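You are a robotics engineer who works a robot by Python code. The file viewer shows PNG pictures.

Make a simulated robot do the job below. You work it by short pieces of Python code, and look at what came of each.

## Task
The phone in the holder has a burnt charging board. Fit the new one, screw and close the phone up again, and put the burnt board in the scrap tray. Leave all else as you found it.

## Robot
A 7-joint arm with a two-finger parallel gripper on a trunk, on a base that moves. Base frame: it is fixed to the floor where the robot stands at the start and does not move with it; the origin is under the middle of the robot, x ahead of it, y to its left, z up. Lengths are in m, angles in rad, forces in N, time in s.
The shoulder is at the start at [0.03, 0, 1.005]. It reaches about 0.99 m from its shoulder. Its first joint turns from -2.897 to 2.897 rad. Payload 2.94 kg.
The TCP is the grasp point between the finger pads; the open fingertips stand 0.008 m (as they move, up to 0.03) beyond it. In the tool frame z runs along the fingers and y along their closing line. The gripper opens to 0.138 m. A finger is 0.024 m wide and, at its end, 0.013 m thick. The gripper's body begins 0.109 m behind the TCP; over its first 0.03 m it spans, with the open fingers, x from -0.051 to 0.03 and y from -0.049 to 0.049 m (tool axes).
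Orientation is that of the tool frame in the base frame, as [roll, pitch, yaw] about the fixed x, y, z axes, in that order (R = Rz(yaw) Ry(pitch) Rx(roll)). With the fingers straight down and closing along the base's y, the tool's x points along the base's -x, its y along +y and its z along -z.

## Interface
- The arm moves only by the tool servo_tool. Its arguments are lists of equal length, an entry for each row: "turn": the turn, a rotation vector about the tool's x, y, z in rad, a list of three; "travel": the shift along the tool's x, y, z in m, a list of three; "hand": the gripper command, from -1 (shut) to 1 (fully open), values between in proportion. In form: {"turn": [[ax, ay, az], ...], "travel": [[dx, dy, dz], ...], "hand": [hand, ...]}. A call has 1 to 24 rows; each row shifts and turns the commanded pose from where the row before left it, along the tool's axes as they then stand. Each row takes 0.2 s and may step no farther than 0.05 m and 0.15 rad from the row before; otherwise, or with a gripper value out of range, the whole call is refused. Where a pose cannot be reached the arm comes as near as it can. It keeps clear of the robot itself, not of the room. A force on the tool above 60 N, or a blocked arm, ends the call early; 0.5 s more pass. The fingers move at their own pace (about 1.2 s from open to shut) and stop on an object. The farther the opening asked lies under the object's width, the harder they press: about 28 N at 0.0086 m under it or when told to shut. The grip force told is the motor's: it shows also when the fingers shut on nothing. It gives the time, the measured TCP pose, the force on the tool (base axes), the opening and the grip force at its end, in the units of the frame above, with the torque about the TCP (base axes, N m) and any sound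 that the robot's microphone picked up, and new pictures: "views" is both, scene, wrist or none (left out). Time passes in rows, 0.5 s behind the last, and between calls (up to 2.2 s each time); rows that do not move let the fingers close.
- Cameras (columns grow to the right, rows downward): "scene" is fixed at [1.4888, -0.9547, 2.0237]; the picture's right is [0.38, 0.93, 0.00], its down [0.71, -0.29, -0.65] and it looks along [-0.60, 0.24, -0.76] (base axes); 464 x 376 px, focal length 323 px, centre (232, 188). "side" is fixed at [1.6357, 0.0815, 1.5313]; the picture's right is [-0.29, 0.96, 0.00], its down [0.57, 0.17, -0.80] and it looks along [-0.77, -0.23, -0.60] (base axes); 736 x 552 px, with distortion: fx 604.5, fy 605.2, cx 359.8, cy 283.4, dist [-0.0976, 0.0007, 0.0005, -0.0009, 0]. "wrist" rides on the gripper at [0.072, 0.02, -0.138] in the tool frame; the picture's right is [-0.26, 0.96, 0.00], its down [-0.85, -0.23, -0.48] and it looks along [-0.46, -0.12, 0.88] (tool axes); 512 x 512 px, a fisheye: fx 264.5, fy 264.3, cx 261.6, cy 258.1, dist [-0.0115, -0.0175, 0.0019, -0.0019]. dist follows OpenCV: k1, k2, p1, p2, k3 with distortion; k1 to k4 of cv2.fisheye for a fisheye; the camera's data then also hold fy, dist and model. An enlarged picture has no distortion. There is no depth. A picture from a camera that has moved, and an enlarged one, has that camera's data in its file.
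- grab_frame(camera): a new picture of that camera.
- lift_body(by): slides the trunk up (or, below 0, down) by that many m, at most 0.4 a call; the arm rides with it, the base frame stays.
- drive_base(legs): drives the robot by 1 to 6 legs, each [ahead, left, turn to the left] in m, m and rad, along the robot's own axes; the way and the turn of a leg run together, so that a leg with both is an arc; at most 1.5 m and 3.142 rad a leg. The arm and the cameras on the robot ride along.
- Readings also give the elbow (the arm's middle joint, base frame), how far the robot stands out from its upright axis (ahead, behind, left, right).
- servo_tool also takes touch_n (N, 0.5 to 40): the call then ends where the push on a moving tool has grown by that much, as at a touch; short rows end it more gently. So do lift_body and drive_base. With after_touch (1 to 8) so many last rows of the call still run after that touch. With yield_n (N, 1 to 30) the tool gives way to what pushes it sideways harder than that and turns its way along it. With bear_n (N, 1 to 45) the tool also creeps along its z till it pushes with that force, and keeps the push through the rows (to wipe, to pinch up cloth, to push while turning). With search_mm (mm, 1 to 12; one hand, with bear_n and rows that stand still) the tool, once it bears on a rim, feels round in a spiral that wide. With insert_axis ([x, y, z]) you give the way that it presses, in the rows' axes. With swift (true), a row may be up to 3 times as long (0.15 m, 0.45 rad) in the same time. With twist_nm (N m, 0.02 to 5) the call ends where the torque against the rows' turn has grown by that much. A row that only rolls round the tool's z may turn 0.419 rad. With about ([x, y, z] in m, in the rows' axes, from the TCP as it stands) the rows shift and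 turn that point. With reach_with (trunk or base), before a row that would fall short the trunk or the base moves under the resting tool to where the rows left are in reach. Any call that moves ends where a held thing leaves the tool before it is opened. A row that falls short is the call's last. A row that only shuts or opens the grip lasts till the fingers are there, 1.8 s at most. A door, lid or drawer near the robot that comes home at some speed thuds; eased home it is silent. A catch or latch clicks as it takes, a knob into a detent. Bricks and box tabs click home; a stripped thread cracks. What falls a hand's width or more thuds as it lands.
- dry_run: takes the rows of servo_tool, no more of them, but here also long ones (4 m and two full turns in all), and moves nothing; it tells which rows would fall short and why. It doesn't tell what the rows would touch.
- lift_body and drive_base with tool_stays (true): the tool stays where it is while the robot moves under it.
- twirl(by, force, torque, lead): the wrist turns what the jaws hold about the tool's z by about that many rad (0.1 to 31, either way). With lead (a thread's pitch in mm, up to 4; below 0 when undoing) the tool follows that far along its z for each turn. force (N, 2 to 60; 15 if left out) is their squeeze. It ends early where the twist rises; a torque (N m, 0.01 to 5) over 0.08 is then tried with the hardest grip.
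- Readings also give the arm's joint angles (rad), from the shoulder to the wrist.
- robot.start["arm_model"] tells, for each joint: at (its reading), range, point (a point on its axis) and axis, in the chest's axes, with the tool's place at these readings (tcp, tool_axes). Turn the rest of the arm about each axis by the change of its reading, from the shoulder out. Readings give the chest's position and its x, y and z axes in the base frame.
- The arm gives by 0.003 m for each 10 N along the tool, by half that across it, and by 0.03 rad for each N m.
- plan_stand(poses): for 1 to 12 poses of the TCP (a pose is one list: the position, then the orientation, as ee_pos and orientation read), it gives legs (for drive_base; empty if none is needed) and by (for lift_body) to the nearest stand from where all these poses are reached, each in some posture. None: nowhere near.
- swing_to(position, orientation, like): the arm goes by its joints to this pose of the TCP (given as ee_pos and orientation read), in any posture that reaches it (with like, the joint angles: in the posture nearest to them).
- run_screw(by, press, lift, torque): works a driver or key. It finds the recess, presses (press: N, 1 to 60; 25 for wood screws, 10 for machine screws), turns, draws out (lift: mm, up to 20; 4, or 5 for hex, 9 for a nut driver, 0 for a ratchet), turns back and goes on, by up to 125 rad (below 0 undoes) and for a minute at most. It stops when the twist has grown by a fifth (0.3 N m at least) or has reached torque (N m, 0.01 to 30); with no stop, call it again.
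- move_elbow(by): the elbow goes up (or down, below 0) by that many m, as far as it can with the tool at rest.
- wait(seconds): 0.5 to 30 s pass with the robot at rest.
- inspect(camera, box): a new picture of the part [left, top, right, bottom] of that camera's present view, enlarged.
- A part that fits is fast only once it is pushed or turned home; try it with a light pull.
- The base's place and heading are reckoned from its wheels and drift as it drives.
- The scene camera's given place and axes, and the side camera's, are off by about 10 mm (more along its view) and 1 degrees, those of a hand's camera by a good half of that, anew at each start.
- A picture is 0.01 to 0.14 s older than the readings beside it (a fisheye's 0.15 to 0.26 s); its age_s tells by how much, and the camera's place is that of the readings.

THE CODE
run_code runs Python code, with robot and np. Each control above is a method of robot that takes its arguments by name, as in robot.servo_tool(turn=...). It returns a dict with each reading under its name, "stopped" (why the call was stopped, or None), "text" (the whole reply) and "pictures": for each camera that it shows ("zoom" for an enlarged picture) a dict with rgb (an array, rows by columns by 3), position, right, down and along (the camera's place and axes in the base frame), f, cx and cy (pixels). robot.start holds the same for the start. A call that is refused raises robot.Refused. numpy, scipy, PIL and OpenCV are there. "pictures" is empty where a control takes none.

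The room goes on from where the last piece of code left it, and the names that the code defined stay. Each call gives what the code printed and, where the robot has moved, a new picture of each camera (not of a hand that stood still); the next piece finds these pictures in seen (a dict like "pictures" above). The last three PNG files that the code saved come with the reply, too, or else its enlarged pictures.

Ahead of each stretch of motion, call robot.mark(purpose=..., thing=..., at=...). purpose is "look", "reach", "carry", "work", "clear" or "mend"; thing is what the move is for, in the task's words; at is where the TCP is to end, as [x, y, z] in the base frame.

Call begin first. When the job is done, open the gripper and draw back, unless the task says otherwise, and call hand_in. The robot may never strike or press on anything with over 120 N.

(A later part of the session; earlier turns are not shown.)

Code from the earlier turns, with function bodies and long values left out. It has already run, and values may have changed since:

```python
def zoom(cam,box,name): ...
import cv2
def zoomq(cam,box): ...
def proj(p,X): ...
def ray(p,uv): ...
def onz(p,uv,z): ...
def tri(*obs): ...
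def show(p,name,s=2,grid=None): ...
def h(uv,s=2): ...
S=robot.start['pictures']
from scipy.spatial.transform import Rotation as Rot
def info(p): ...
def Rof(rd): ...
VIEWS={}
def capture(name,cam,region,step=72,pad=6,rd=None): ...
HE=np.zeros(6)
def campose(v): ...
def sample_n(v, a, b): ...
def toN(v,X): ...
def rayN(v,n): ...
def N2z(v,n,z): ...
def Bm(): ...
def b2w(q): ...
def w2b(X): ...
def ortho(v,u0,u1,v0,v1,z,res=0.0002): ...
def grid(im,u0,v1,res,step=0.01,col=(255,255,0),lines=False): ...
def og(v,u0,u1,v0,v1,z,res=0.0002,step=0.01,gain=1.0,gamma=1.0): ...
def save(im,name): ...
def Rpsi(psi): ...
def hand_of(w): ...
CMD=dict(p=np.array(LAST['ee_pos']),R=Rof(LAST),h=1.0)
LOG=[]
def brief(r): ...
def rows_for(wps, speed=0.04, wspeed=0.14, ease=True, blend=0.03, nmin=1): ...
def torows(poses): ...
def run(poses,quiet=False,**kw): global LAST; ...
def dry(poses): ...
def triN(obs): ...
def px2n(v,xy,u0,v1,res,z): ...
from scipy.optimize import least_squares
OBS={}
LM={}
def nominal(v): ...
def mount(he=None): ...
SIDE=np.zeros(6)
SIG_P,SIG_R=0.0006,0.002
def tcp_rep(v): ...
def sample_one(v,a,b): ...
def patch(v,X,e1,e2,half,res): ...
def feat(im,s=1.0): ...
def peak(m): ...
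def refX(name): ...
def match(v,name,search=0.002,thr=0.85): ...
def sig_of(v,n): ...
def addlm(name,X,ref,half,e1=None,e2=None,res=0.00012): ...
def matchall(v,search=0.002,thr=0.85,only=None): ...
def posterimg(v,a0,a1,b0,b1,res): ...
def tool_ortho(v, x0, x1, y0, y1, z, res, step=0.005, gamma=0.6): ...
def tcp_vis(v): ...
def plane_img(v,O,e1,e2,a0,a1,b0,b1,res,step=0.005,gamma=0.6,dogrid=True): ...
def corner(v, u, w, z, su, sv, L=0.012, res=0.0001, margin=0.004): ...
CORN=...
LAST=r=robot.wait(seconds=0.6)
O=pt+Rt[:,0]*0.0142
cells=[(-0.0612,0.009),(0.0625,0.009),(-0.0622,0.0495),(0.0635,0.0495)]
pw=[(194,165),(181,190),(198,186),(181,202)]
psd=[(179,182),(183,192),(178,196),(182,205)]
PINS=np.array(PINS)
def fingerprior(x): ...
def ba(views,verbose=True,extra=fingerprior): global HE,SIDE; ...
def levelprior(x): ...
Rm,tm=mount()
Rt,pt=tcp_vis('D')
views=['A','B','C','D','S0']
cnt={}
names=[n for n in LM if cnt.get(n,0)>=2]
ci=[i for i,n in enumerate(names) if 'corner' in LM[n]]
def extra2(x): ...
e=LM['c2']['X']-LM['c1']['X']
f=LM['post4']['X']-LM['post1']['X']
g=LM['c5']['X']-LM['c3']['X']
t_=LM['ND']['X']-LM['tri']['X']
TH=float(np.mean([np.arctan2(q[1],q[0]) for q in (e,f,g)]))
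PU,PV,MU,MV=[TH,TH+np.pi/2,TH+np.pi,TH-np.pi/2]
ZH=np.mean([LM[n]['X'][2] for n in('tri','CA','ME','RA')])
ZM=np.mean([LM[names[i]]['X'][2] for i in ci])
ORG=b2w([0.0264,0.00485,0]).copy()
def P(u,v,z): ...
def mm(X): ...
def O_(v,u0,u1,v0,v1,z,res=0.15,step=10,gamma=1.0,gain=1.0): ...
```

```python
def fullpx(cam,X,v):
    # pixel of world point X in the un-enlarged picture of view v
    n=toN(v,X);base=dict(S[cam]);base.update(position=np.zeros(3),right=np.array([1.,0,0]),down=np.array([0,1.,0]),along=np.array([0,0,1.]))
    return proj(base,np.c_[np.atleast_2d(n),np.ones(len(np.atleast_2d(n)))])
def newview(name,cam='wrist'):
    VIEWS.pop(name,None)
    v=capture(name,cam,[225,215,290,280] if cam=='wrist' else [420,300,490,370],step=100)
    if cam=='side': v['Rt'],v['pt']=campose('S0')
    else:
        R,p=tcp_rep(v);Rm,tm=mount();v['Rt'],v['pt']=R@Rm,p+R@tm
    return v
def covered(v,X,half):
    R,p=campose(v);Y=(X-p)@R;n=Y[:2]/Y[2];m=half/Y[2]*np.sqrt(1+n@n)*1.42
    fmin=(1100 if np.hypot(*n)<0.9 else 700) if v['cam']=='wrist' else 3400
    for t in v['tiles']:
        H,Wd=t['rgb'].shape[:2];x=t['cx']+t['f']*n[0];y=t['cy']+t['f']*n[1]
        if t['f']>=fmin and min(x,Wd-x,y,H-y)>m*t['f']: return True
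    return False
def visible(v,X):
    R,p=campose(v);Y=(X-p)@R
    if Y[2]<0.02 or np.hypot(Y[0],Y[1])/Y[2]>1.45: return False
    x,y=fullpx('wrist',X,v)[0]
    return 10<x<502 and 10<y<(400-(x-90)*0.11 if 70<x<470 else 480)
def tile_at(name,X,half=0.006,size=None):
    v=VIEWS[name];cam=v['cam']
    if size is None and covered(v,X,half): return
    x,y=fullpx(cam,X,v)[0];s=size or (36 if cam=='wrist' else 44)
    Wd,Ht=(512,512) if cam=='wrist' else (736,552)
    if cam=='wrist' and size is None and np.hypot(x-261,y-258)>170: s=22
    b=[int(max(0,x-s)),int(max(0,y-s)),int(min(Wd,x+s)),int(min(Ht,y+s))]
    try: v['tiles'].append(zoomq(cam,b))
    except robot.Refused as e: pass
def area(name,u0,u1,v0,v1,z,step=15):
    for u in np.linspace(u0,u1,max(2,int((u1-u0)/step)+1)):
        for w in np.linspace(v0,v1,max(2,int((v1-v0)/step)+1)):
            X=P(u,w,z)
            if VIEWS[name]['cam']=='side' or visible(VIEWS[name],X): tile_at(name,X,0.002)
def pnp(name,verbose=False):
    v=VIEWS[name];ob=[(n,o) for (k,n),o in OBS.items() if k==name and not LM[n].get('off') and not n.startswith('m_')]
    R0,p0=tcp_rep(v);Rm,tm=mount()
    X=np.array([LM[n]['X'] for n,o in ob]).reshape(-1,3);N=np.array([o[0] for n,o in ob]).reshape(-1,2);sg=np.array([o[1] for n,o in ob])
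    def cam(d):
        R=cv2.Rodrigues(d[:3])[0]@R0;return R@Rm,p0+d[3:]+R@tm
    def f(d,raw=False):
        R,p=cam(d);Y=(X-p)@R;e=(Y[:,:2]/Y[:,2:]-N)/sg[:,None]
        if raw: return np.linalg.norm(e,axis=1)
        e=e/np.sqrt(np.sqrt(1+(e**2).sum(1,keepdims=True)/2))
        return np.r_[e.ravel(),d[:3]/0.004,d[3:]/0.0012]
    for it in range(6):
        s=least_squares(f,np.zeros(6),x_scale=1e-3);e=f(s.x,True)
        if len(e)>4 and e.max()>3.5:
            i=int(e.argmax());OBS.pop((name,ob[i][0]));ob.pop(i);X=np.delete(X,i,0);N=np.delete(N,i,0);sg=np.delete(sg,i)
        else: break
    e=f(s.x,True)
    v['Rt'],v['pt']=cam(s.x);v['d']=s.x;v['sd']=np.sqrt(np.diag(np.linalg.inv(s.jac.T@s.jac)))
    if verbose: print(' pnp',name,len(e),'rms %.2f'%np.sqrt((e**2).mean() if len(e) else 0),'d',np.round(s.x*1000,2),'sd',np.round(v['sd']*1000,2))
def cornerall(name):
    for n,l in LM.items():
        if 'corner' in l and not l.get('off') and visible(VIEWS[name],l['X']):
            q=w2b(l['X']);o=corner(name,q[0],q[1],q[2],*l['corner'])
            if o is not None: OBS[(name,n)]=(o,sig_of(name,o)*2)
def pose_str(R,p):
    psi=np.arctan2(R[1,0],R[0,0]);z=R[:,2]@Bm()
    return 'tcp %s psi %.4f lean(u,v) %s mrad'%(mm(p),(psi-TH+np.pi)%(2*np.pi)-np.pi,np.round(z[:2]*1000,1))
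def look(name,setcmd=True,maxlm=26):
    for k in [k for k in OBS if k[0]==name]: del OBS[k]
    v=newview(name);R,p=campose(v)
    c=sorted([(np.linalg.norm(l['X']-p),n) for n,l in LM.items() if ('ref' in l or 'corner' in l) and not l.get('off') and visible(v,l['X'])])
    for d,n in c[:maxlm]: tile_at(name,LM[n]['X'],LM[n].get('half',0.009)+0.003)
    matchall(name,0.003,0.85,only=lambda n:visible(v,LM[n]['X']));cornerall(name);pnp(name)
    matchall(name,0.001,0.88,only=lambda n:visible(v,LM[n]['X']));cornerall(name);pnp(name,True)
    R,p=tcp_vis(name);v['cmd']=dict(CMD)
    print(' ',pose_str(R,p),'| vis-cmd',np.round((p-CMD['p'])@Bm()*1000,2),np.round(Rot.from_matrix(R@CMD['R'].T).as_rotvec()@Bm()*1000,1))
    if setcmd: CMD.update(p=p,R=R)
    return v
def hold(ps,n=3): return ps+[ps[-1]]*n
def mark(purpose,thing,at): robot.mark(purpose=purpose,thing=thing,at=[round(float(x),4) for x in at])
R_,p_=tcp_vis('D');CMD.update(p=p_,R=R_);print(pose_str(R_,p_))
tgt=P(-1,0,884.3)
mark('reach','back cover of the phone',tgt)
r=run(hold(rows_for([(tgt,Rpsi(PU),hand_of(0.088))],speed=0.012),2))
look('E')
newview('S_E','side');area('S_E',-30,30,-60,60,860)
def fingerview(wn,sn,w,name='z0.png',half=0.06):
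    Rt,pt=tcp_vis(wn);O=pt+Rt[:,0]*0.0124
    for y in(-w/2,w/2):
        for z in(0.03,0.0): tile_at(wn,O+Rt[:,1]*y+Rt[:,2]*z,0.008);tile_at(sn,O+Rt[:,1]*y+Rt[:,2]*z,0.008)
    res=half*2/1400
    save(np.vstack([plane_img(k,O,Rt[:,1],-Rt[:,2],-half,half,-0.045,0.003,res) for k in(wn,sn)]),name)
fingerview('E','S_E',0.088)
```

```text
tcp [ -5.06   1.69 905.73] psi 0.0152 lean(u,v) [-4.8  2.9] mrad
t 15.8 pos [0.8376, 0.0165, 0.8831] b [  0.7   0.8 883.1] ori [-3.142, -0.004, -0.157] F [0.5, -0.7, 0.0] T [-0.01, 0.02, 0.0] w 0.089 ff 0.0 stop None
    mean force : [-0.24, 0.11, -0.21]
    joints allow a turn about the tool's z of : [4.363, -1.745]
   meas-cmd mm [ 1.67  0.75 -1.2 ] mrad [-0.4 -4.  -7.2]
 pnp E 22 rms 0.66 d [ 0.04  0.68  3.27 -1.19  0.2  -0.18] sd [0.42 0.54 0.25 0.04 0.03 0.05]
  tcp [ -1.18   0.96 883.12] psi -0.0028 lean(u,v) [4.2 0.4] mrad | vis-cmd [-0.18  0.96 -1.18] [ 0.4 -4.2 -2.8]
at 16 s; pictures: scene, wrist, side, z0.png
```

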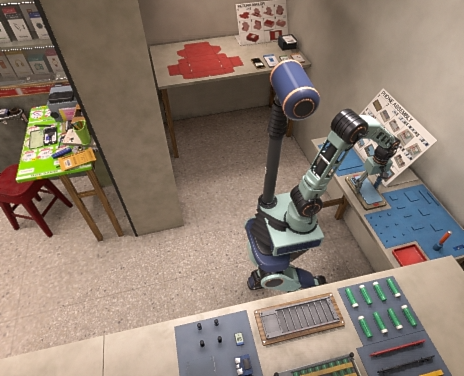

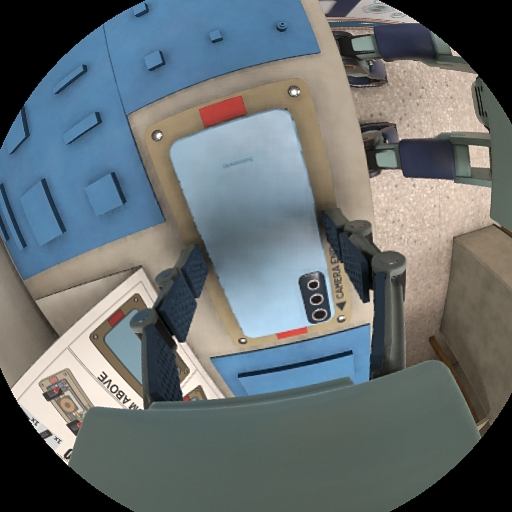

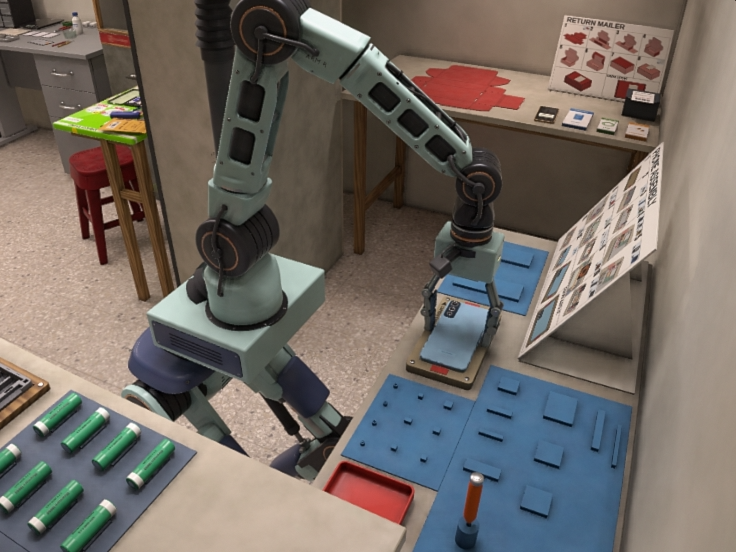

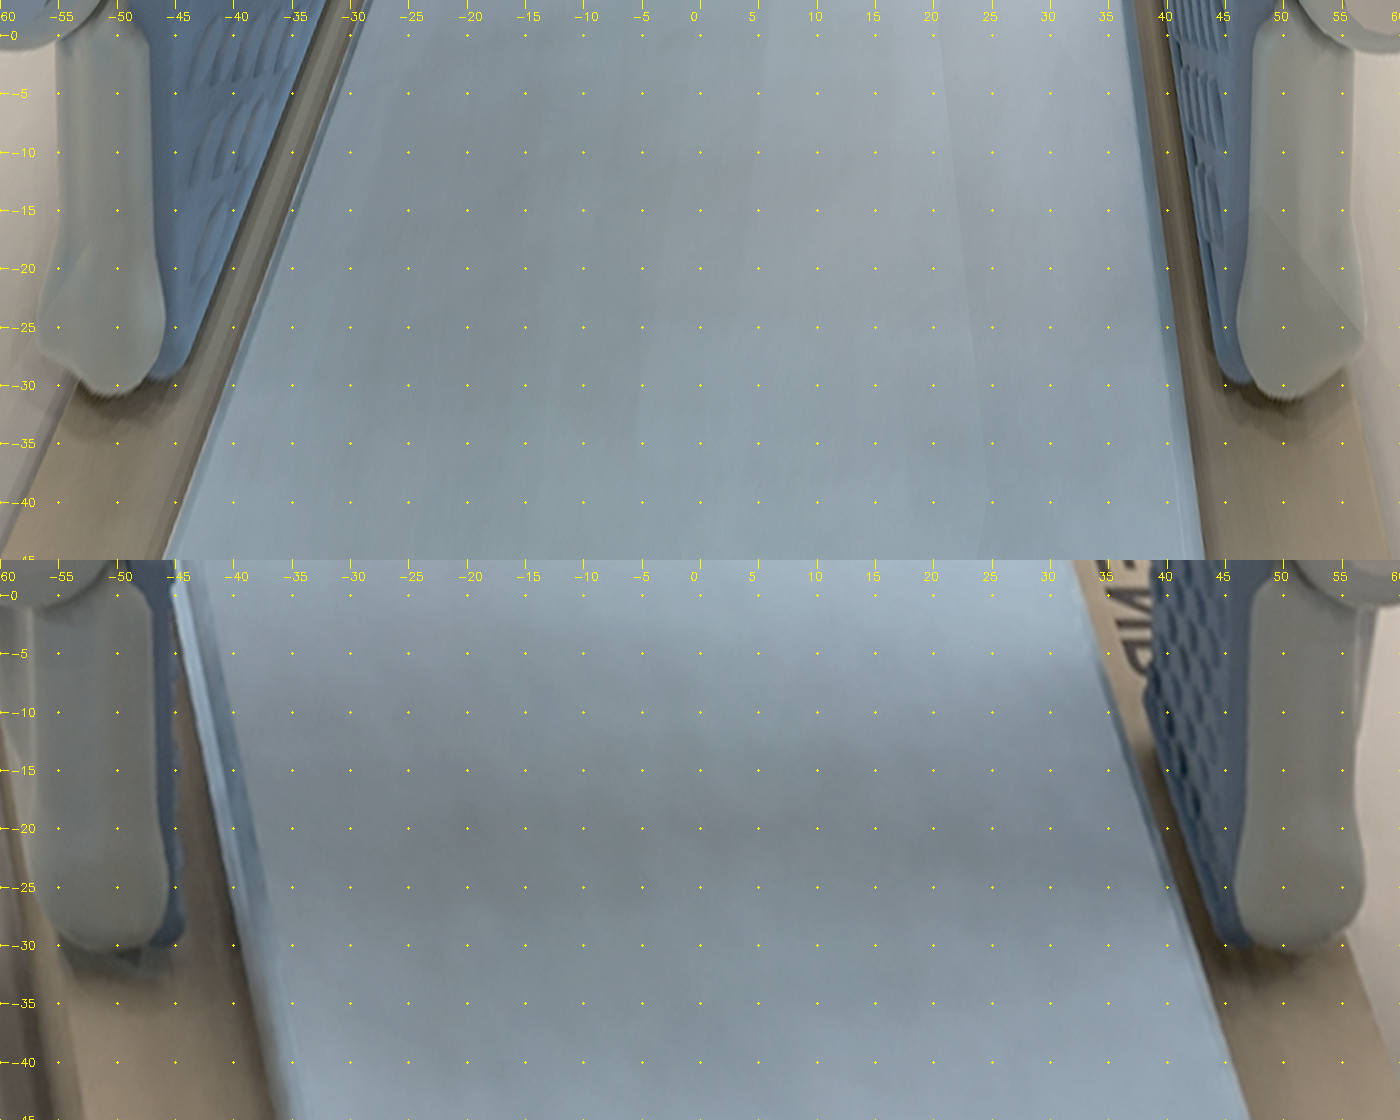

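```python
mark('reach','back cover of the phone',P(-1,0,884.3))
ps=[(P(-1,0,884.3),Rpsi(PU),hand_of(0.084))]
ps+=[(ps[0][0],ps[0][1],hand_of(0.070))]*4
r=run(ps)
look('F',setcmd=False);area('F',-85,85,-40,40,859)
newview('S_F','side');area('S_F',-30,30,-60,60,860)
fingerview('F','S_F',0.079)
```

```text
t 17.1 pos [0.8352, 0.0154, 0.8841] b [ -1.5  -0.7 884.1] ori [-3.14, 0.003, -0.146] F [-0.5, 0.4, -0.5] T [-0.09, -0.02, -0.01] w 0.0803 ff 26.4 stop None
    mean force : [0.45, 0.72, -0.03]
    joints allow a turn about the tool's z of : [4.363, -1.745]
   meas-cmd mm [-0.54 -0.69 -0.2 ] mrad [1.6 3.  3.8]
 pnp F 19 rms 0.51 d [-0.32  1.51  2.01 -0.1   0.85  0.32] sd [0.43 0.53 0.25 0.04 0.03 0.05]
  tcp [ -1.33   0.   884.85] psi 0.0051 lean(u,v) [-3.4  0.9] mrad | vis-cmd [-0.33  0.    0.55] [0.9 3.4 5.1]
at 17 s; pictures: scene, wrist, side, z0.png
```

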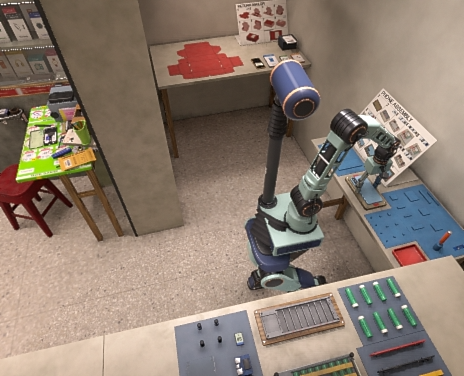

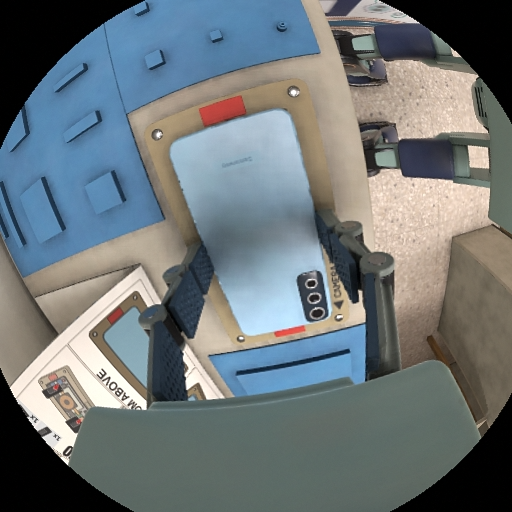

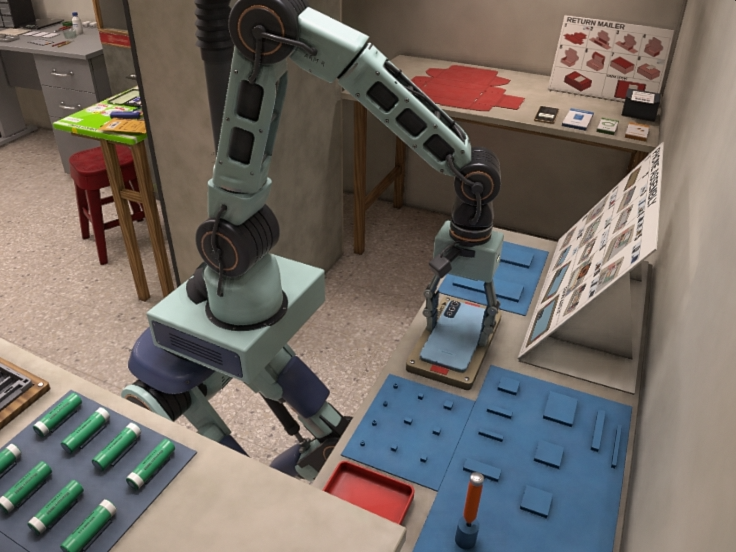

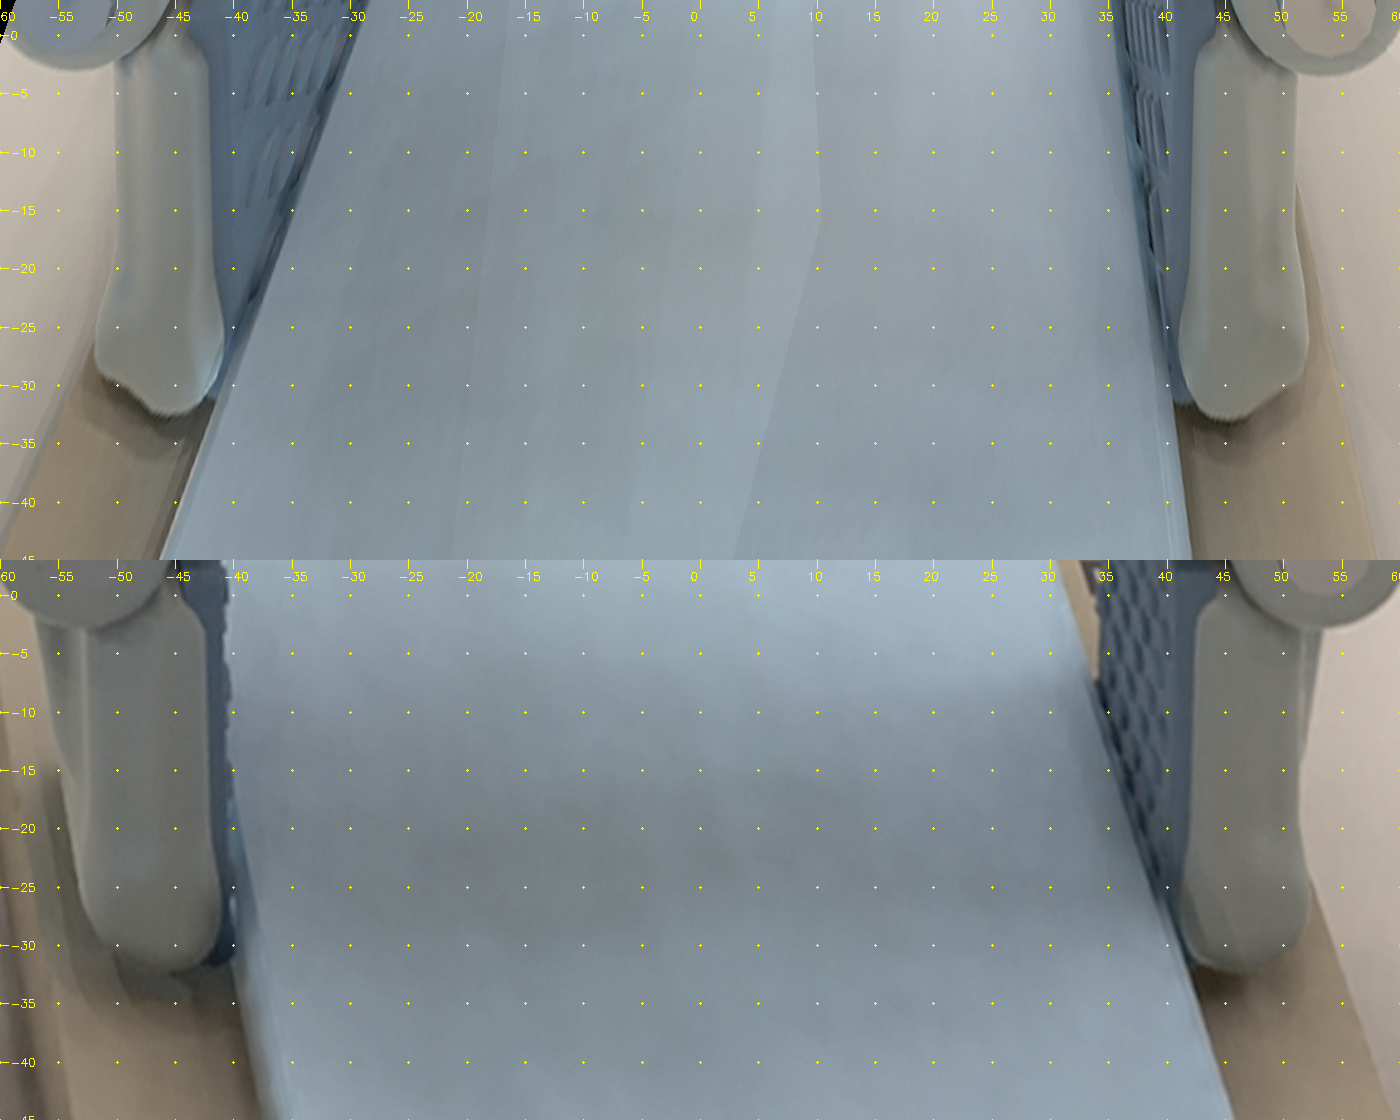

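```python
mark('work','pull the back cover off the phone',P(-1,0,904))
z0=CMD['p'].copy()
ps=[(z0+[0,0,0.002*(i+1)],CMD['R'],CMD['h']) for i in range(10)]
r=run(hold(ps,2),touch_n=35)
look('G',setcmd=False)
newview('S_G','side');area('S_G',-90,90,-50,50,860)
p=zoomq('side',[405,280,510,385]);show(p,'z1.png')
```

```text
t 19.7 pos [0.836, 0.016, 0.904] b [ -0.8   0.  904. ] ori [-3.14, 0.003, -0.146] F [-0.1, 0.4, -0.1] T [0.0, -0.01, -0.02] w 0.0803 ff 26.0 stop None
    mean force : [0.13, 0.18, -0.74]
    joints allow a turn about the tool's z of : [4.363, -1.745]
    heard : pop
   meas-cmd mm [ 0.16  0.02 -0.3 ] mrad [1.6 3.  3.8]
 pnp G 20 rms 0.34 d [-0.9  -0.13  2.08 -0.64  0.44  0.59] sd [0.49 0.52 0.26 0.04 0.04 0.06]
  tcp [ -1.37   0.29 904.91] psi 0.0052 lean(u,v) [-3.3  0.2] mrad | vis-cmd [-0.37  0.29  0.61] [0.2 3.3 5.2]
at 20 s; pictures: scene, wrist, side, z1.png
```

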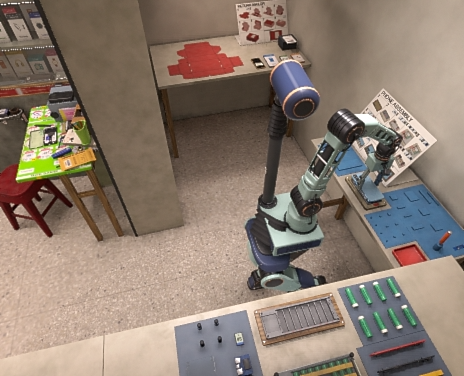

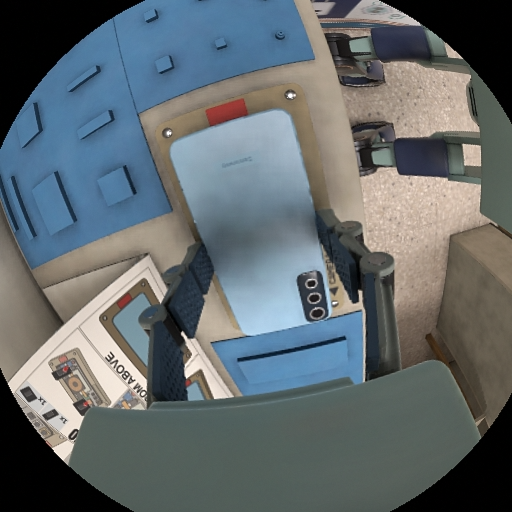

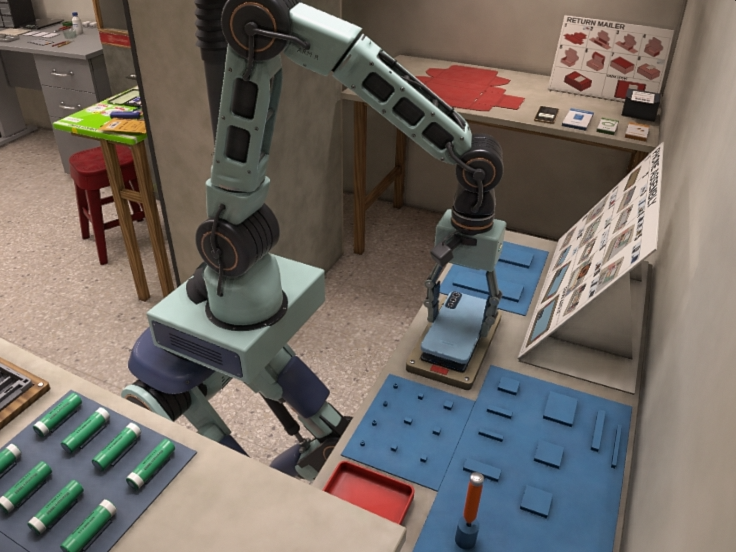

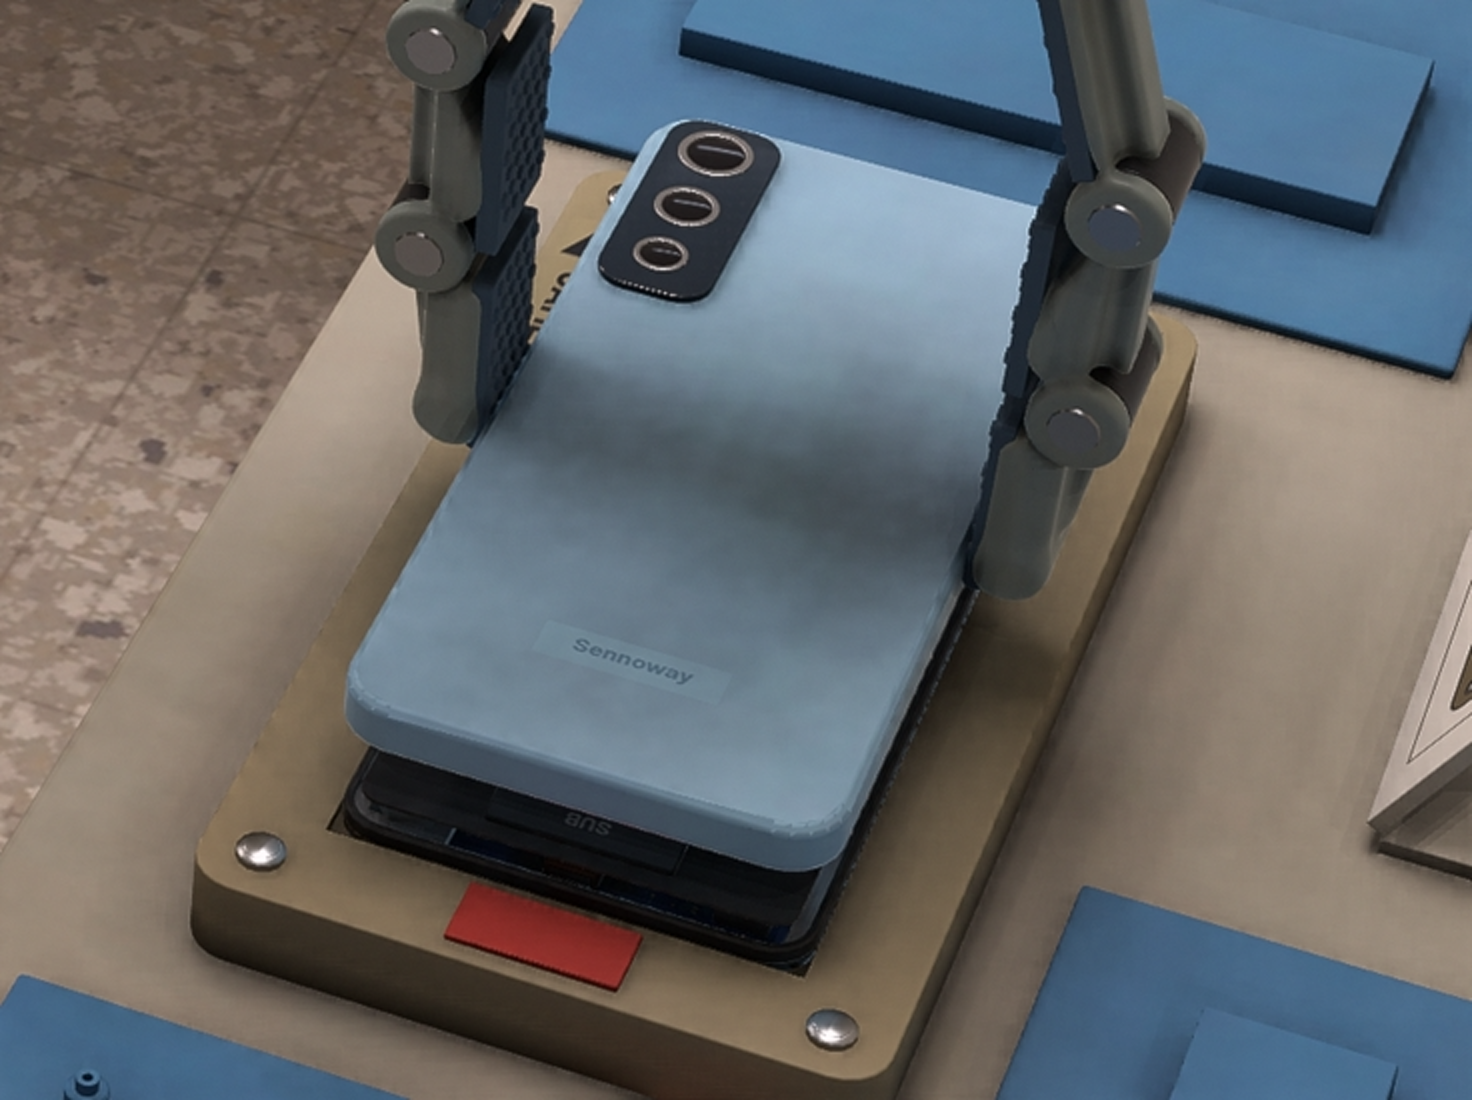

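```python
area('G',-85,85,-40,40,879)
CMD['p'],CMD['R']=tcp_vis('G')
mark('carry','back cover to the mat',P(-183,10.3,872))
ps=rows_for([(P(-25,0,918),Rpsi(PU-0.15),CMD['h']),(P(-170,9,915),Rpsi(MV+0.1),CMD['h']),(P(-183,10.3,886),Rpsi(MV),CMD['h'])],speed=0.03)
print(len(ps));dry(ps)
r=run(hold(ps,2))
look('H')
```

```text
Traceback (most recent call last):
  File "code34", line 5, in <module>
    ps=rows_for([(P(-25,0,918),Rpsi(PU-0.15),CMD['h']),(P(-170,9,915),Rpsi(MV+0.1),CMD['h']),(P(-183,10.3,886),Rpsi(MV),CMD['h'])],speed=0.03)
  File "code13", line 14, in rows_for
    L=[max(np.linalg.norm(P[i+1]-P[i])/speed,Rot.from_matrix(Rs[i].T@Rs[i+1]).magnitude()/wspeed,1e-6) for i in range(len(wps))]
                                             ~~~~~~~~~~~~~~~^^^^^^^^^^^^^^^^^
ValueError: Expected `matrix` to have shape (3, 3) or (N, 3, 3), got (3,)
at 20 s; pictures: 337_zoom.png, 338_zoom.png, 339_zoom.png
```

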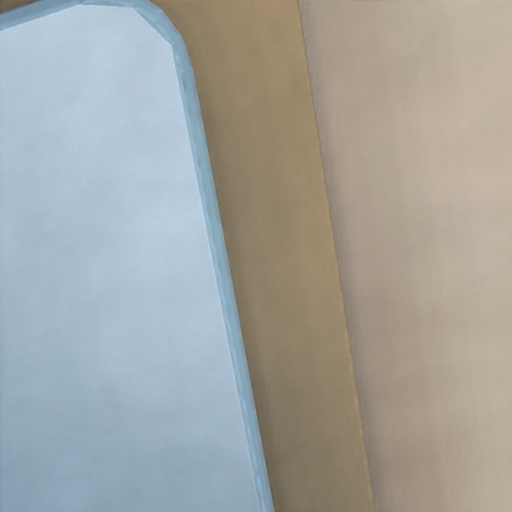

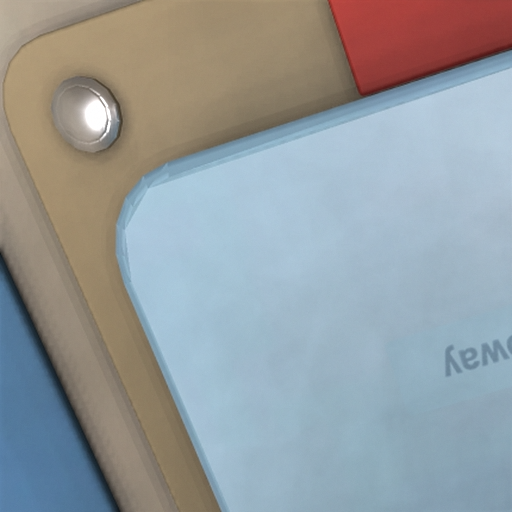

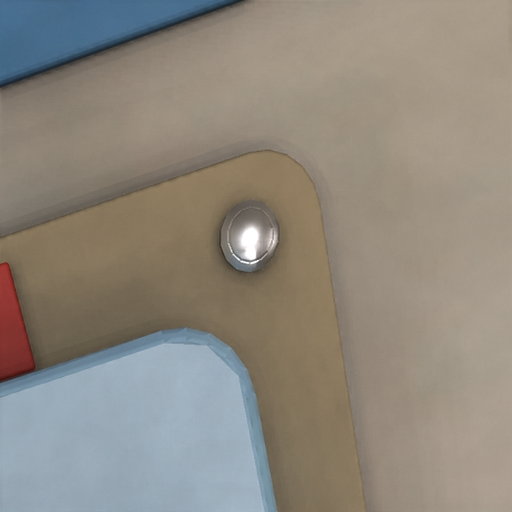

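```python
CMD['R'],CMD['p']=tcp_vis('G')
LM['senno']['off']=True
mark('carry','back cover to the mat',P(-183,10.3,872))
ps=rows_for([(P(-25,0,918),Rpsi(PU-0.15),CMD['h']),(P(-170,9,915),Rpsi(MV+0.1),CMD['h']),(P(-183,10.3,886),Rpsi(MV),CMD['h'])],speed=0.03)
print(len(ps));dry(ps)
r=run(hold(ps,2))
look('H')
area('H',-240,-110,-90,100,845);area('H',-100,100,-45,45,852)
newview('S_H','side');area('S_H',-90,90,-40,40,852)
save(O_('H',-250,-110,-100,110,861,0.25),'z0.png')
save(O_('S_H',-100,100,-50,50,855,0.14,gamma=0.7),'z1.png')
save(O_('H',-100,100,-50,50,855,0.14,gamma=0.7),'z2.png')
```

```text
14
every row is in reach
t 23.1 pos [0.6568, 0.0532, 0.8861] b [-183.6   10.1  886.1] ori [-3.141, -0.003, -1.722] F [0.1, 0.2, 0.6] T [0.01, 0.03, 0.03] w 0.0803 ff 26.5 stop None
    mean force : [-0.54, 0.38, -0.6]
    joints allow a turn about the tool's z of : [3.316, -4.538]
   meas-cmd mm [-0.59 -0.24  0.1 ] mrad [-3.  -0.6 -1.4]
 pnp H 18 rms 1.08 d [ 0.23 -1.22  2.73  0.5  -0.54 -0.29] sd [0.61 0.38 0.3  0.06 0.06 0.06]
  tcp [-182.29    9.64  885.81] psi -1.5691 lean(u,v) [ 2.4 -3.3] mrad | vis-cmd [ 0.71 -0.66 -0.19] [-3.3 -2.4  1.7]
at 23 s; pictures: scene, wrist, side, z0.png, z1.png, z2.png
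```

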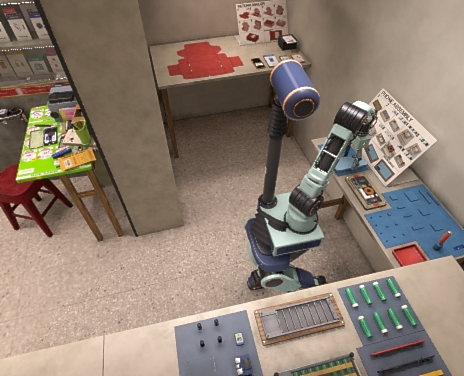

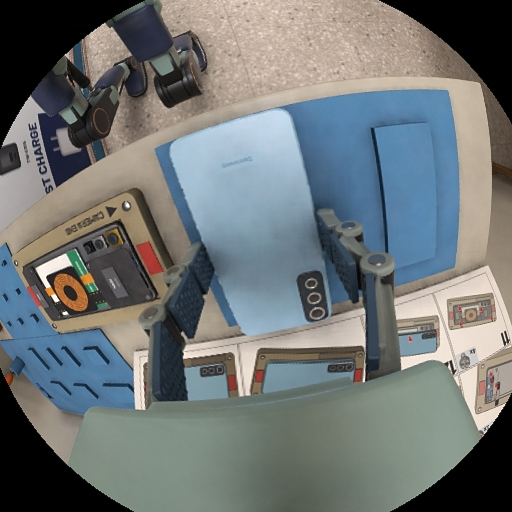

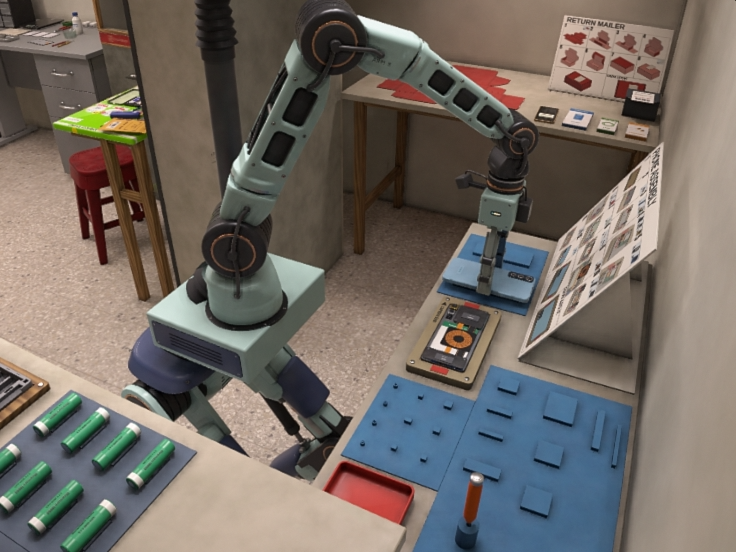

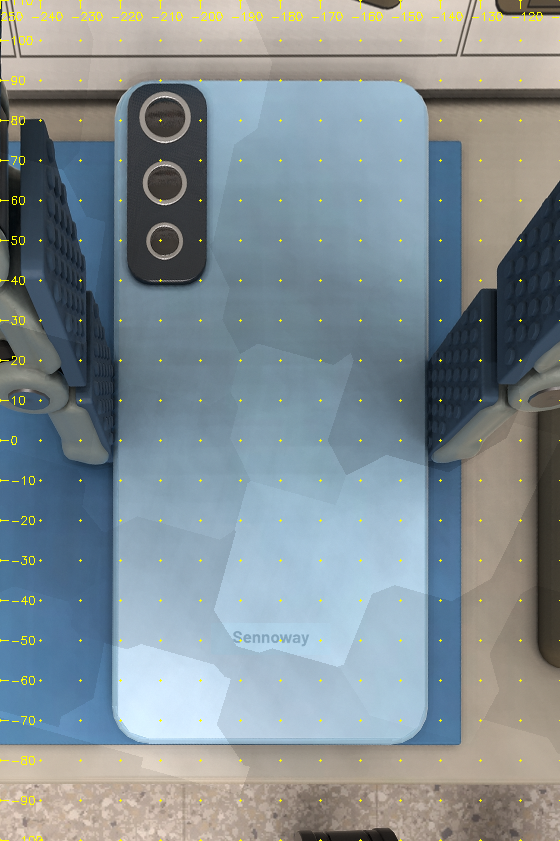

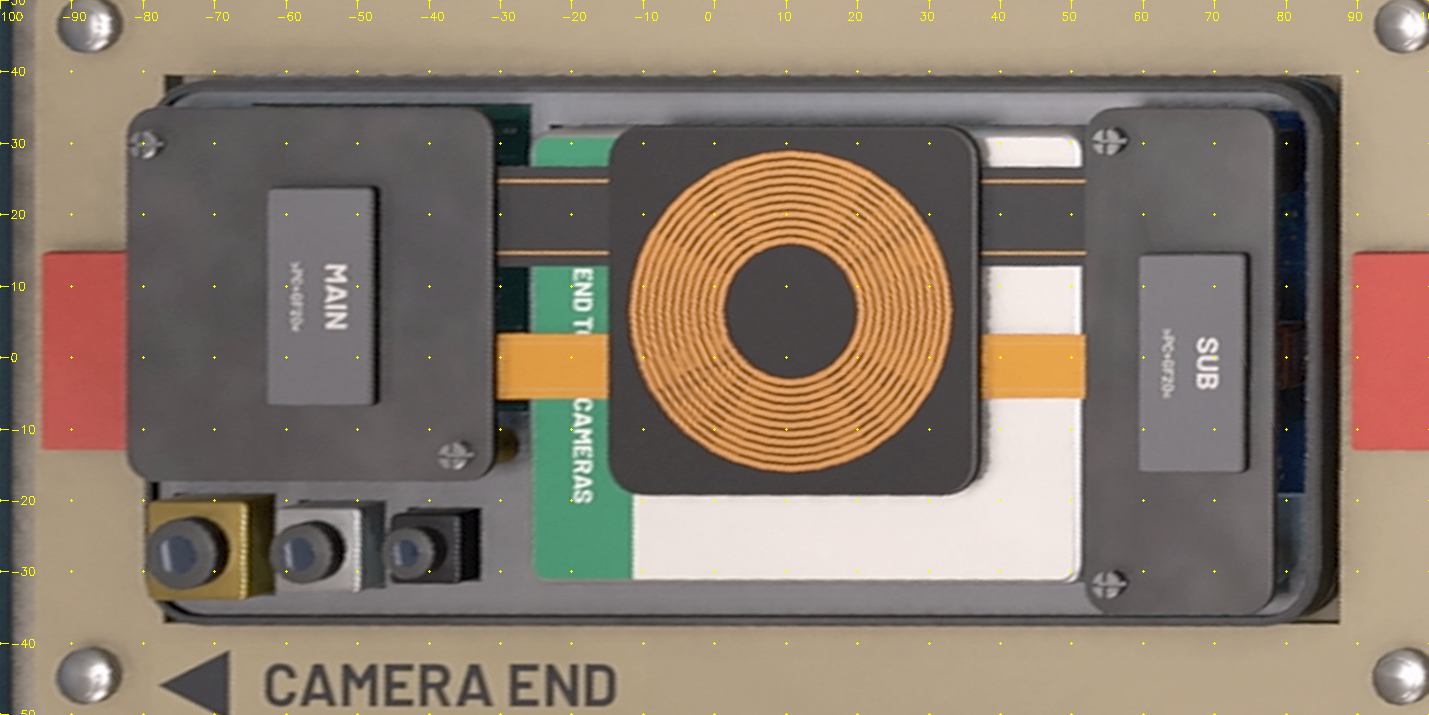

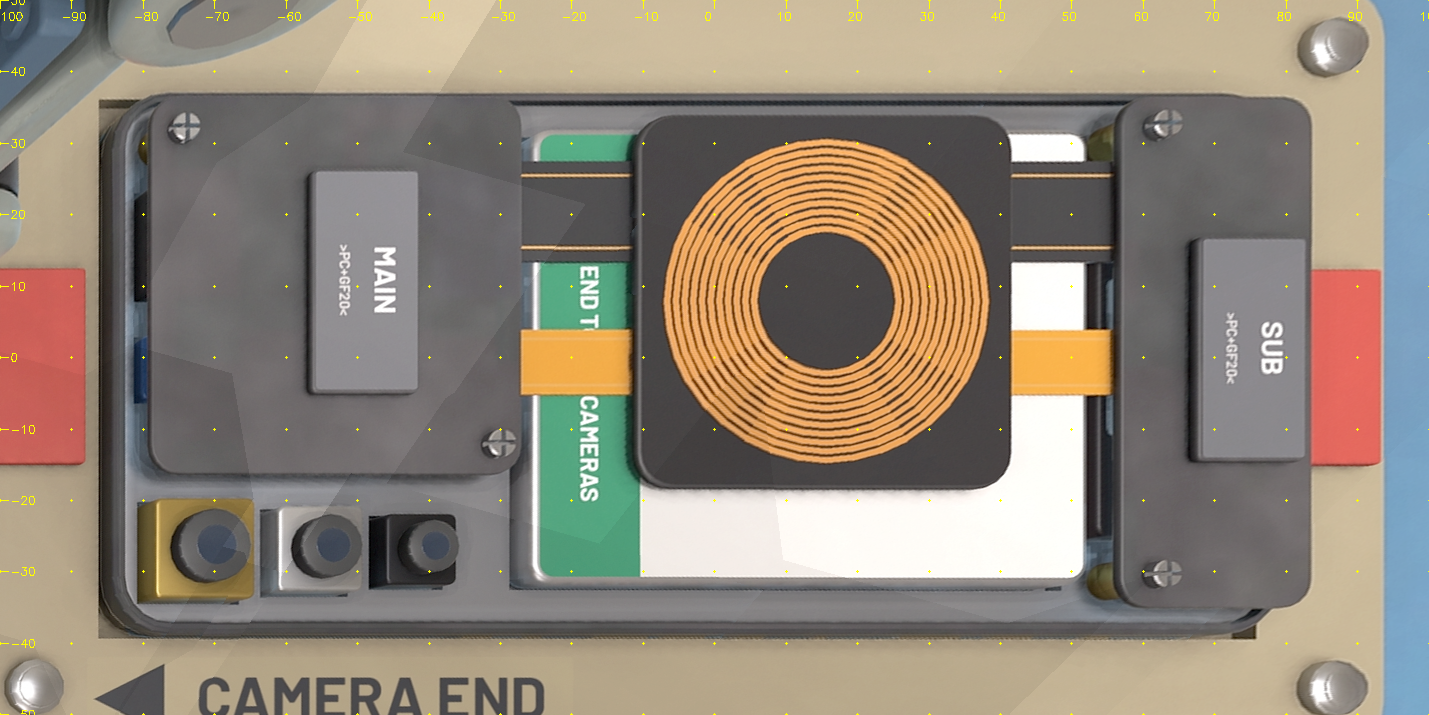

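```python
def down(dist,step=0.002,touch=2.5,R=None,xy=None,**kw):
    p0=CMD['p'].copy();n=max(1,int(np.ceil(dist/step)));R=CMD['R'] if R is None else R
    if xy is not None: p0[:2]=xy[:2]
    ps=[(p0-[0,0,dist*(i+1)/n],R,CMD['h']) for i in range(n)]
    return run(ps,touch_n=touch,**kw)
r=down(0.019,0.002,3.0)
print(r['text'])
```

```text
t 25.5 pos [0.6593, 0.0521, 0.8714] b [-180.9    9.3  871.4] ori [-3.139, -0.001, -1.72] F [-0.5, -0.1, 0.9] T [0.09, -0.04, -0.02] w 0.0803 ff 26.4 stop stopped in row 9: the force on the tool changed by as much as was asked; the commanded pose now lies on the row's line, as far along as the tool got
    joints allow a turn about the tool's z of : [3.316, -4.538]
    stopped in row 9 : the force on the tool changed by as much as was asked; the commanded pose now lies on the row's line, as far along as the tool got
   meas-cmd mm [0. 0. 0.] mrad [0. 0. 0.]
clock: 25.5
ee_pos: [0.6593, 0.0521, 0.8714]
orientation: [-3.139, -0.001, -1.72]
wrist_force: [-0.5, -0.1, 0.9]
torque: [0.09, -0.04, -0.02]
width: 0.0803
finger_force: 26.4
joint angles: [-0.483, 0.382, 0.201, 1.841, -0.093, 0.929, 0.681]
elbow: [0.8087, -0.207, 1.3253]
joints allow a turn about the tool's z of: [3.316, -4.538]
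trunk travel left (down, up): [-0.225, 0.229]
robot x, y, heading: [0.8568, -0.3934, 1.373]
stands out: [0.452, 0.283, 0.342, 0.283]
chest position: [0.8572, -0.3924, 1.0046]
chest axes: [[0.1934, 0.9811, 0.0001], [-0.9811, 0.1934, 0.0], [0.0, -0.0001, 1.0]]
stopped in row 9: the force on the tool changed by as much as was asked; the commanded pose now lies on the row's line, as far along as the tool got
at 26 s; pictures: scene, wrist, side
```

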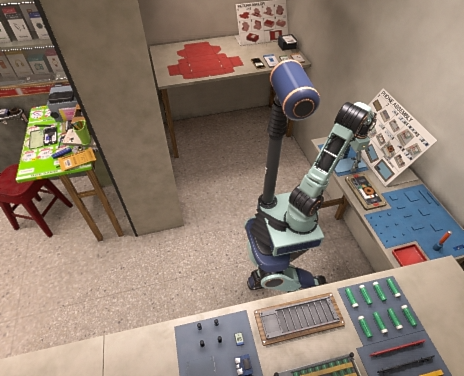

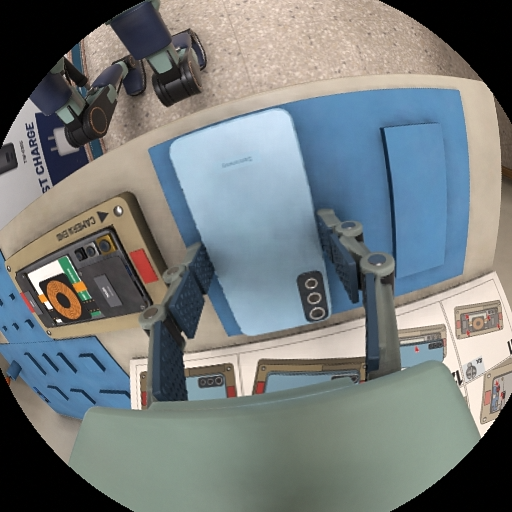

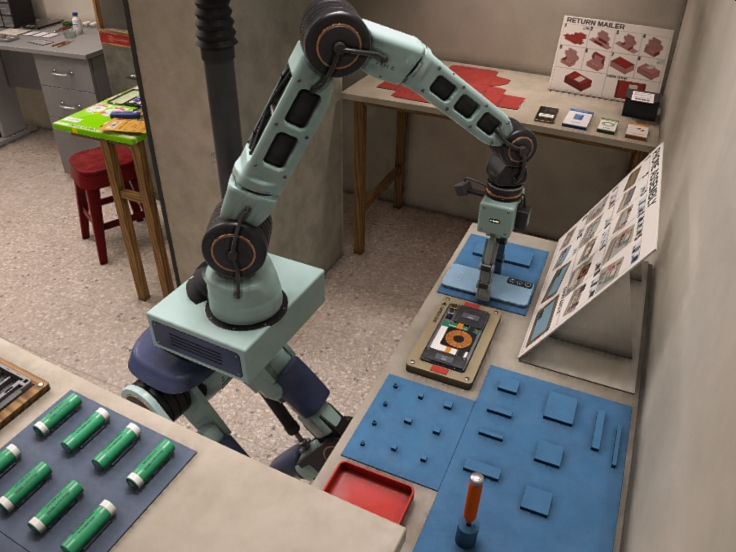

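```python
def run(poses,quiet=False,**kw):
    global LAST
    for i in range(0,len(poses),24):
        ch=poses[i:i+24]
        r=robot.servo_tool(**torows(ch),**kw);LAST=r
        if r['stopped']:
            # the commanded pose lies on the rows' line, as far as the tool got
            pts=[CMD['p']]+[c[0] for c in ch];m=np.array(r['ee_pos']);best=None
            for j in range(len(ch)):
                d=pts[j+1]-pts[j];t=np.clip((m-pts[j])@d/max(d@d,1e-12),0,1);q=pts[j]+t*d
                if best is None or np.linalg.norm(q-m)<best[0]: best=(np.linalg.norm(q-m),q,j)
            CMD.update(p=best[1],R=ch[best[2]][1],h=ch[best[2]][2])
        elif any(k in kw for k in('bear_n','yield_n')):
            CMD.update(p=np.array(r['ee_pos']),R=ch[-1][1],h=ch[-1][2])
        else: CMD.update(p=ch[-1][0],R=ch[-1][1],h=ch[-1][2])
        LOG.append(({k:v for k,v in r.items() if k!='pictures'},dict(CMD)))
        if r['stopped']: break
    if not quiet:
        brief(r);print('   meas-cmd mm',np.round((np.array(r['ee_pos'])-CMD['p'])@Bm()*1000,2),'mrad',np.round(Rot.from_matrix(Rof(r)@CMD['R'].T).as_rotvec()@Bm()*1000,1))
    return r
def brief(r):
    print('t',r['clock'],'b',np.round(w2b(r['ee_pos'])*1000,1),'F',r['wrist_force'],'T',r['torque'],'w',r['width'],'ff',r['finger_force'],'q',r['joint angles'],'chest z',r['chest position'][2],'stop',(r['stopped'] or '')[:110])
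    std=['stopped','text','clock','ee_pos','orientation','wrist_force','torque','width','finger_force','joint angles','elbow','trunk travel left (down, up)','robot x, y, heading','stands out','chest position','chest axes','pictures']
    for k in r:
        if k not in std and not k.startswith('stopped') and not k.startswith('joints allow'): print('   ',k,':',r[k])
look('I')
POSE={'cover_home':tcp_vis('F'),'cover_rest':tcp_vis('I')}
print(mm(LM['m_hole']['X']))
B_=Bm()
def vert_img(v,X,half,z0,z1,res,step=0.01,gamma=0.8):
    R,p=campose(v);d=X-p;d[2]=0;d/=np.linalg.norm(d);e1=np.array([d[1],-d[0],0])
    return plane_img(v,np.array([X[0],X[1],0.8]),e1,np.array([0,0,1.]),-half,half,z0-0.8,z1-0.8,res,step,gamma),e1@B_
ims=[vert_img(k,LM['m_hole']['X'],0.03,0.82,0.99,0.00018) for k in['A','B','S0']]
print([i[1] for i in ims])
save(np.hstack([i[0] for i in ims]),'z0.png')
```

```text
pnp I 18 rms 1.02 d [ 0.96  0.25  2.79 -0.04  0.22 -0.  ] sd [0.59 0.36 0.31 0.06 0.05 0.06]
  tcp [-181.25   10.08  871.54] psi -1.5667 lean(u,v) [ 2.1 -0.7] mrad | vis-cmd [-0.3   0.73  0.14] [0.3 0.5 3.5]
[353.82 124.12 872.35]
[array([ 0.9532, -0.3024,  0.    ]), array([ 0.5664, -0.8242,  0.    ]), array([-0.11  ,  0.9939,  0.    ])]
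at 26 s; pictures: z0.png
```

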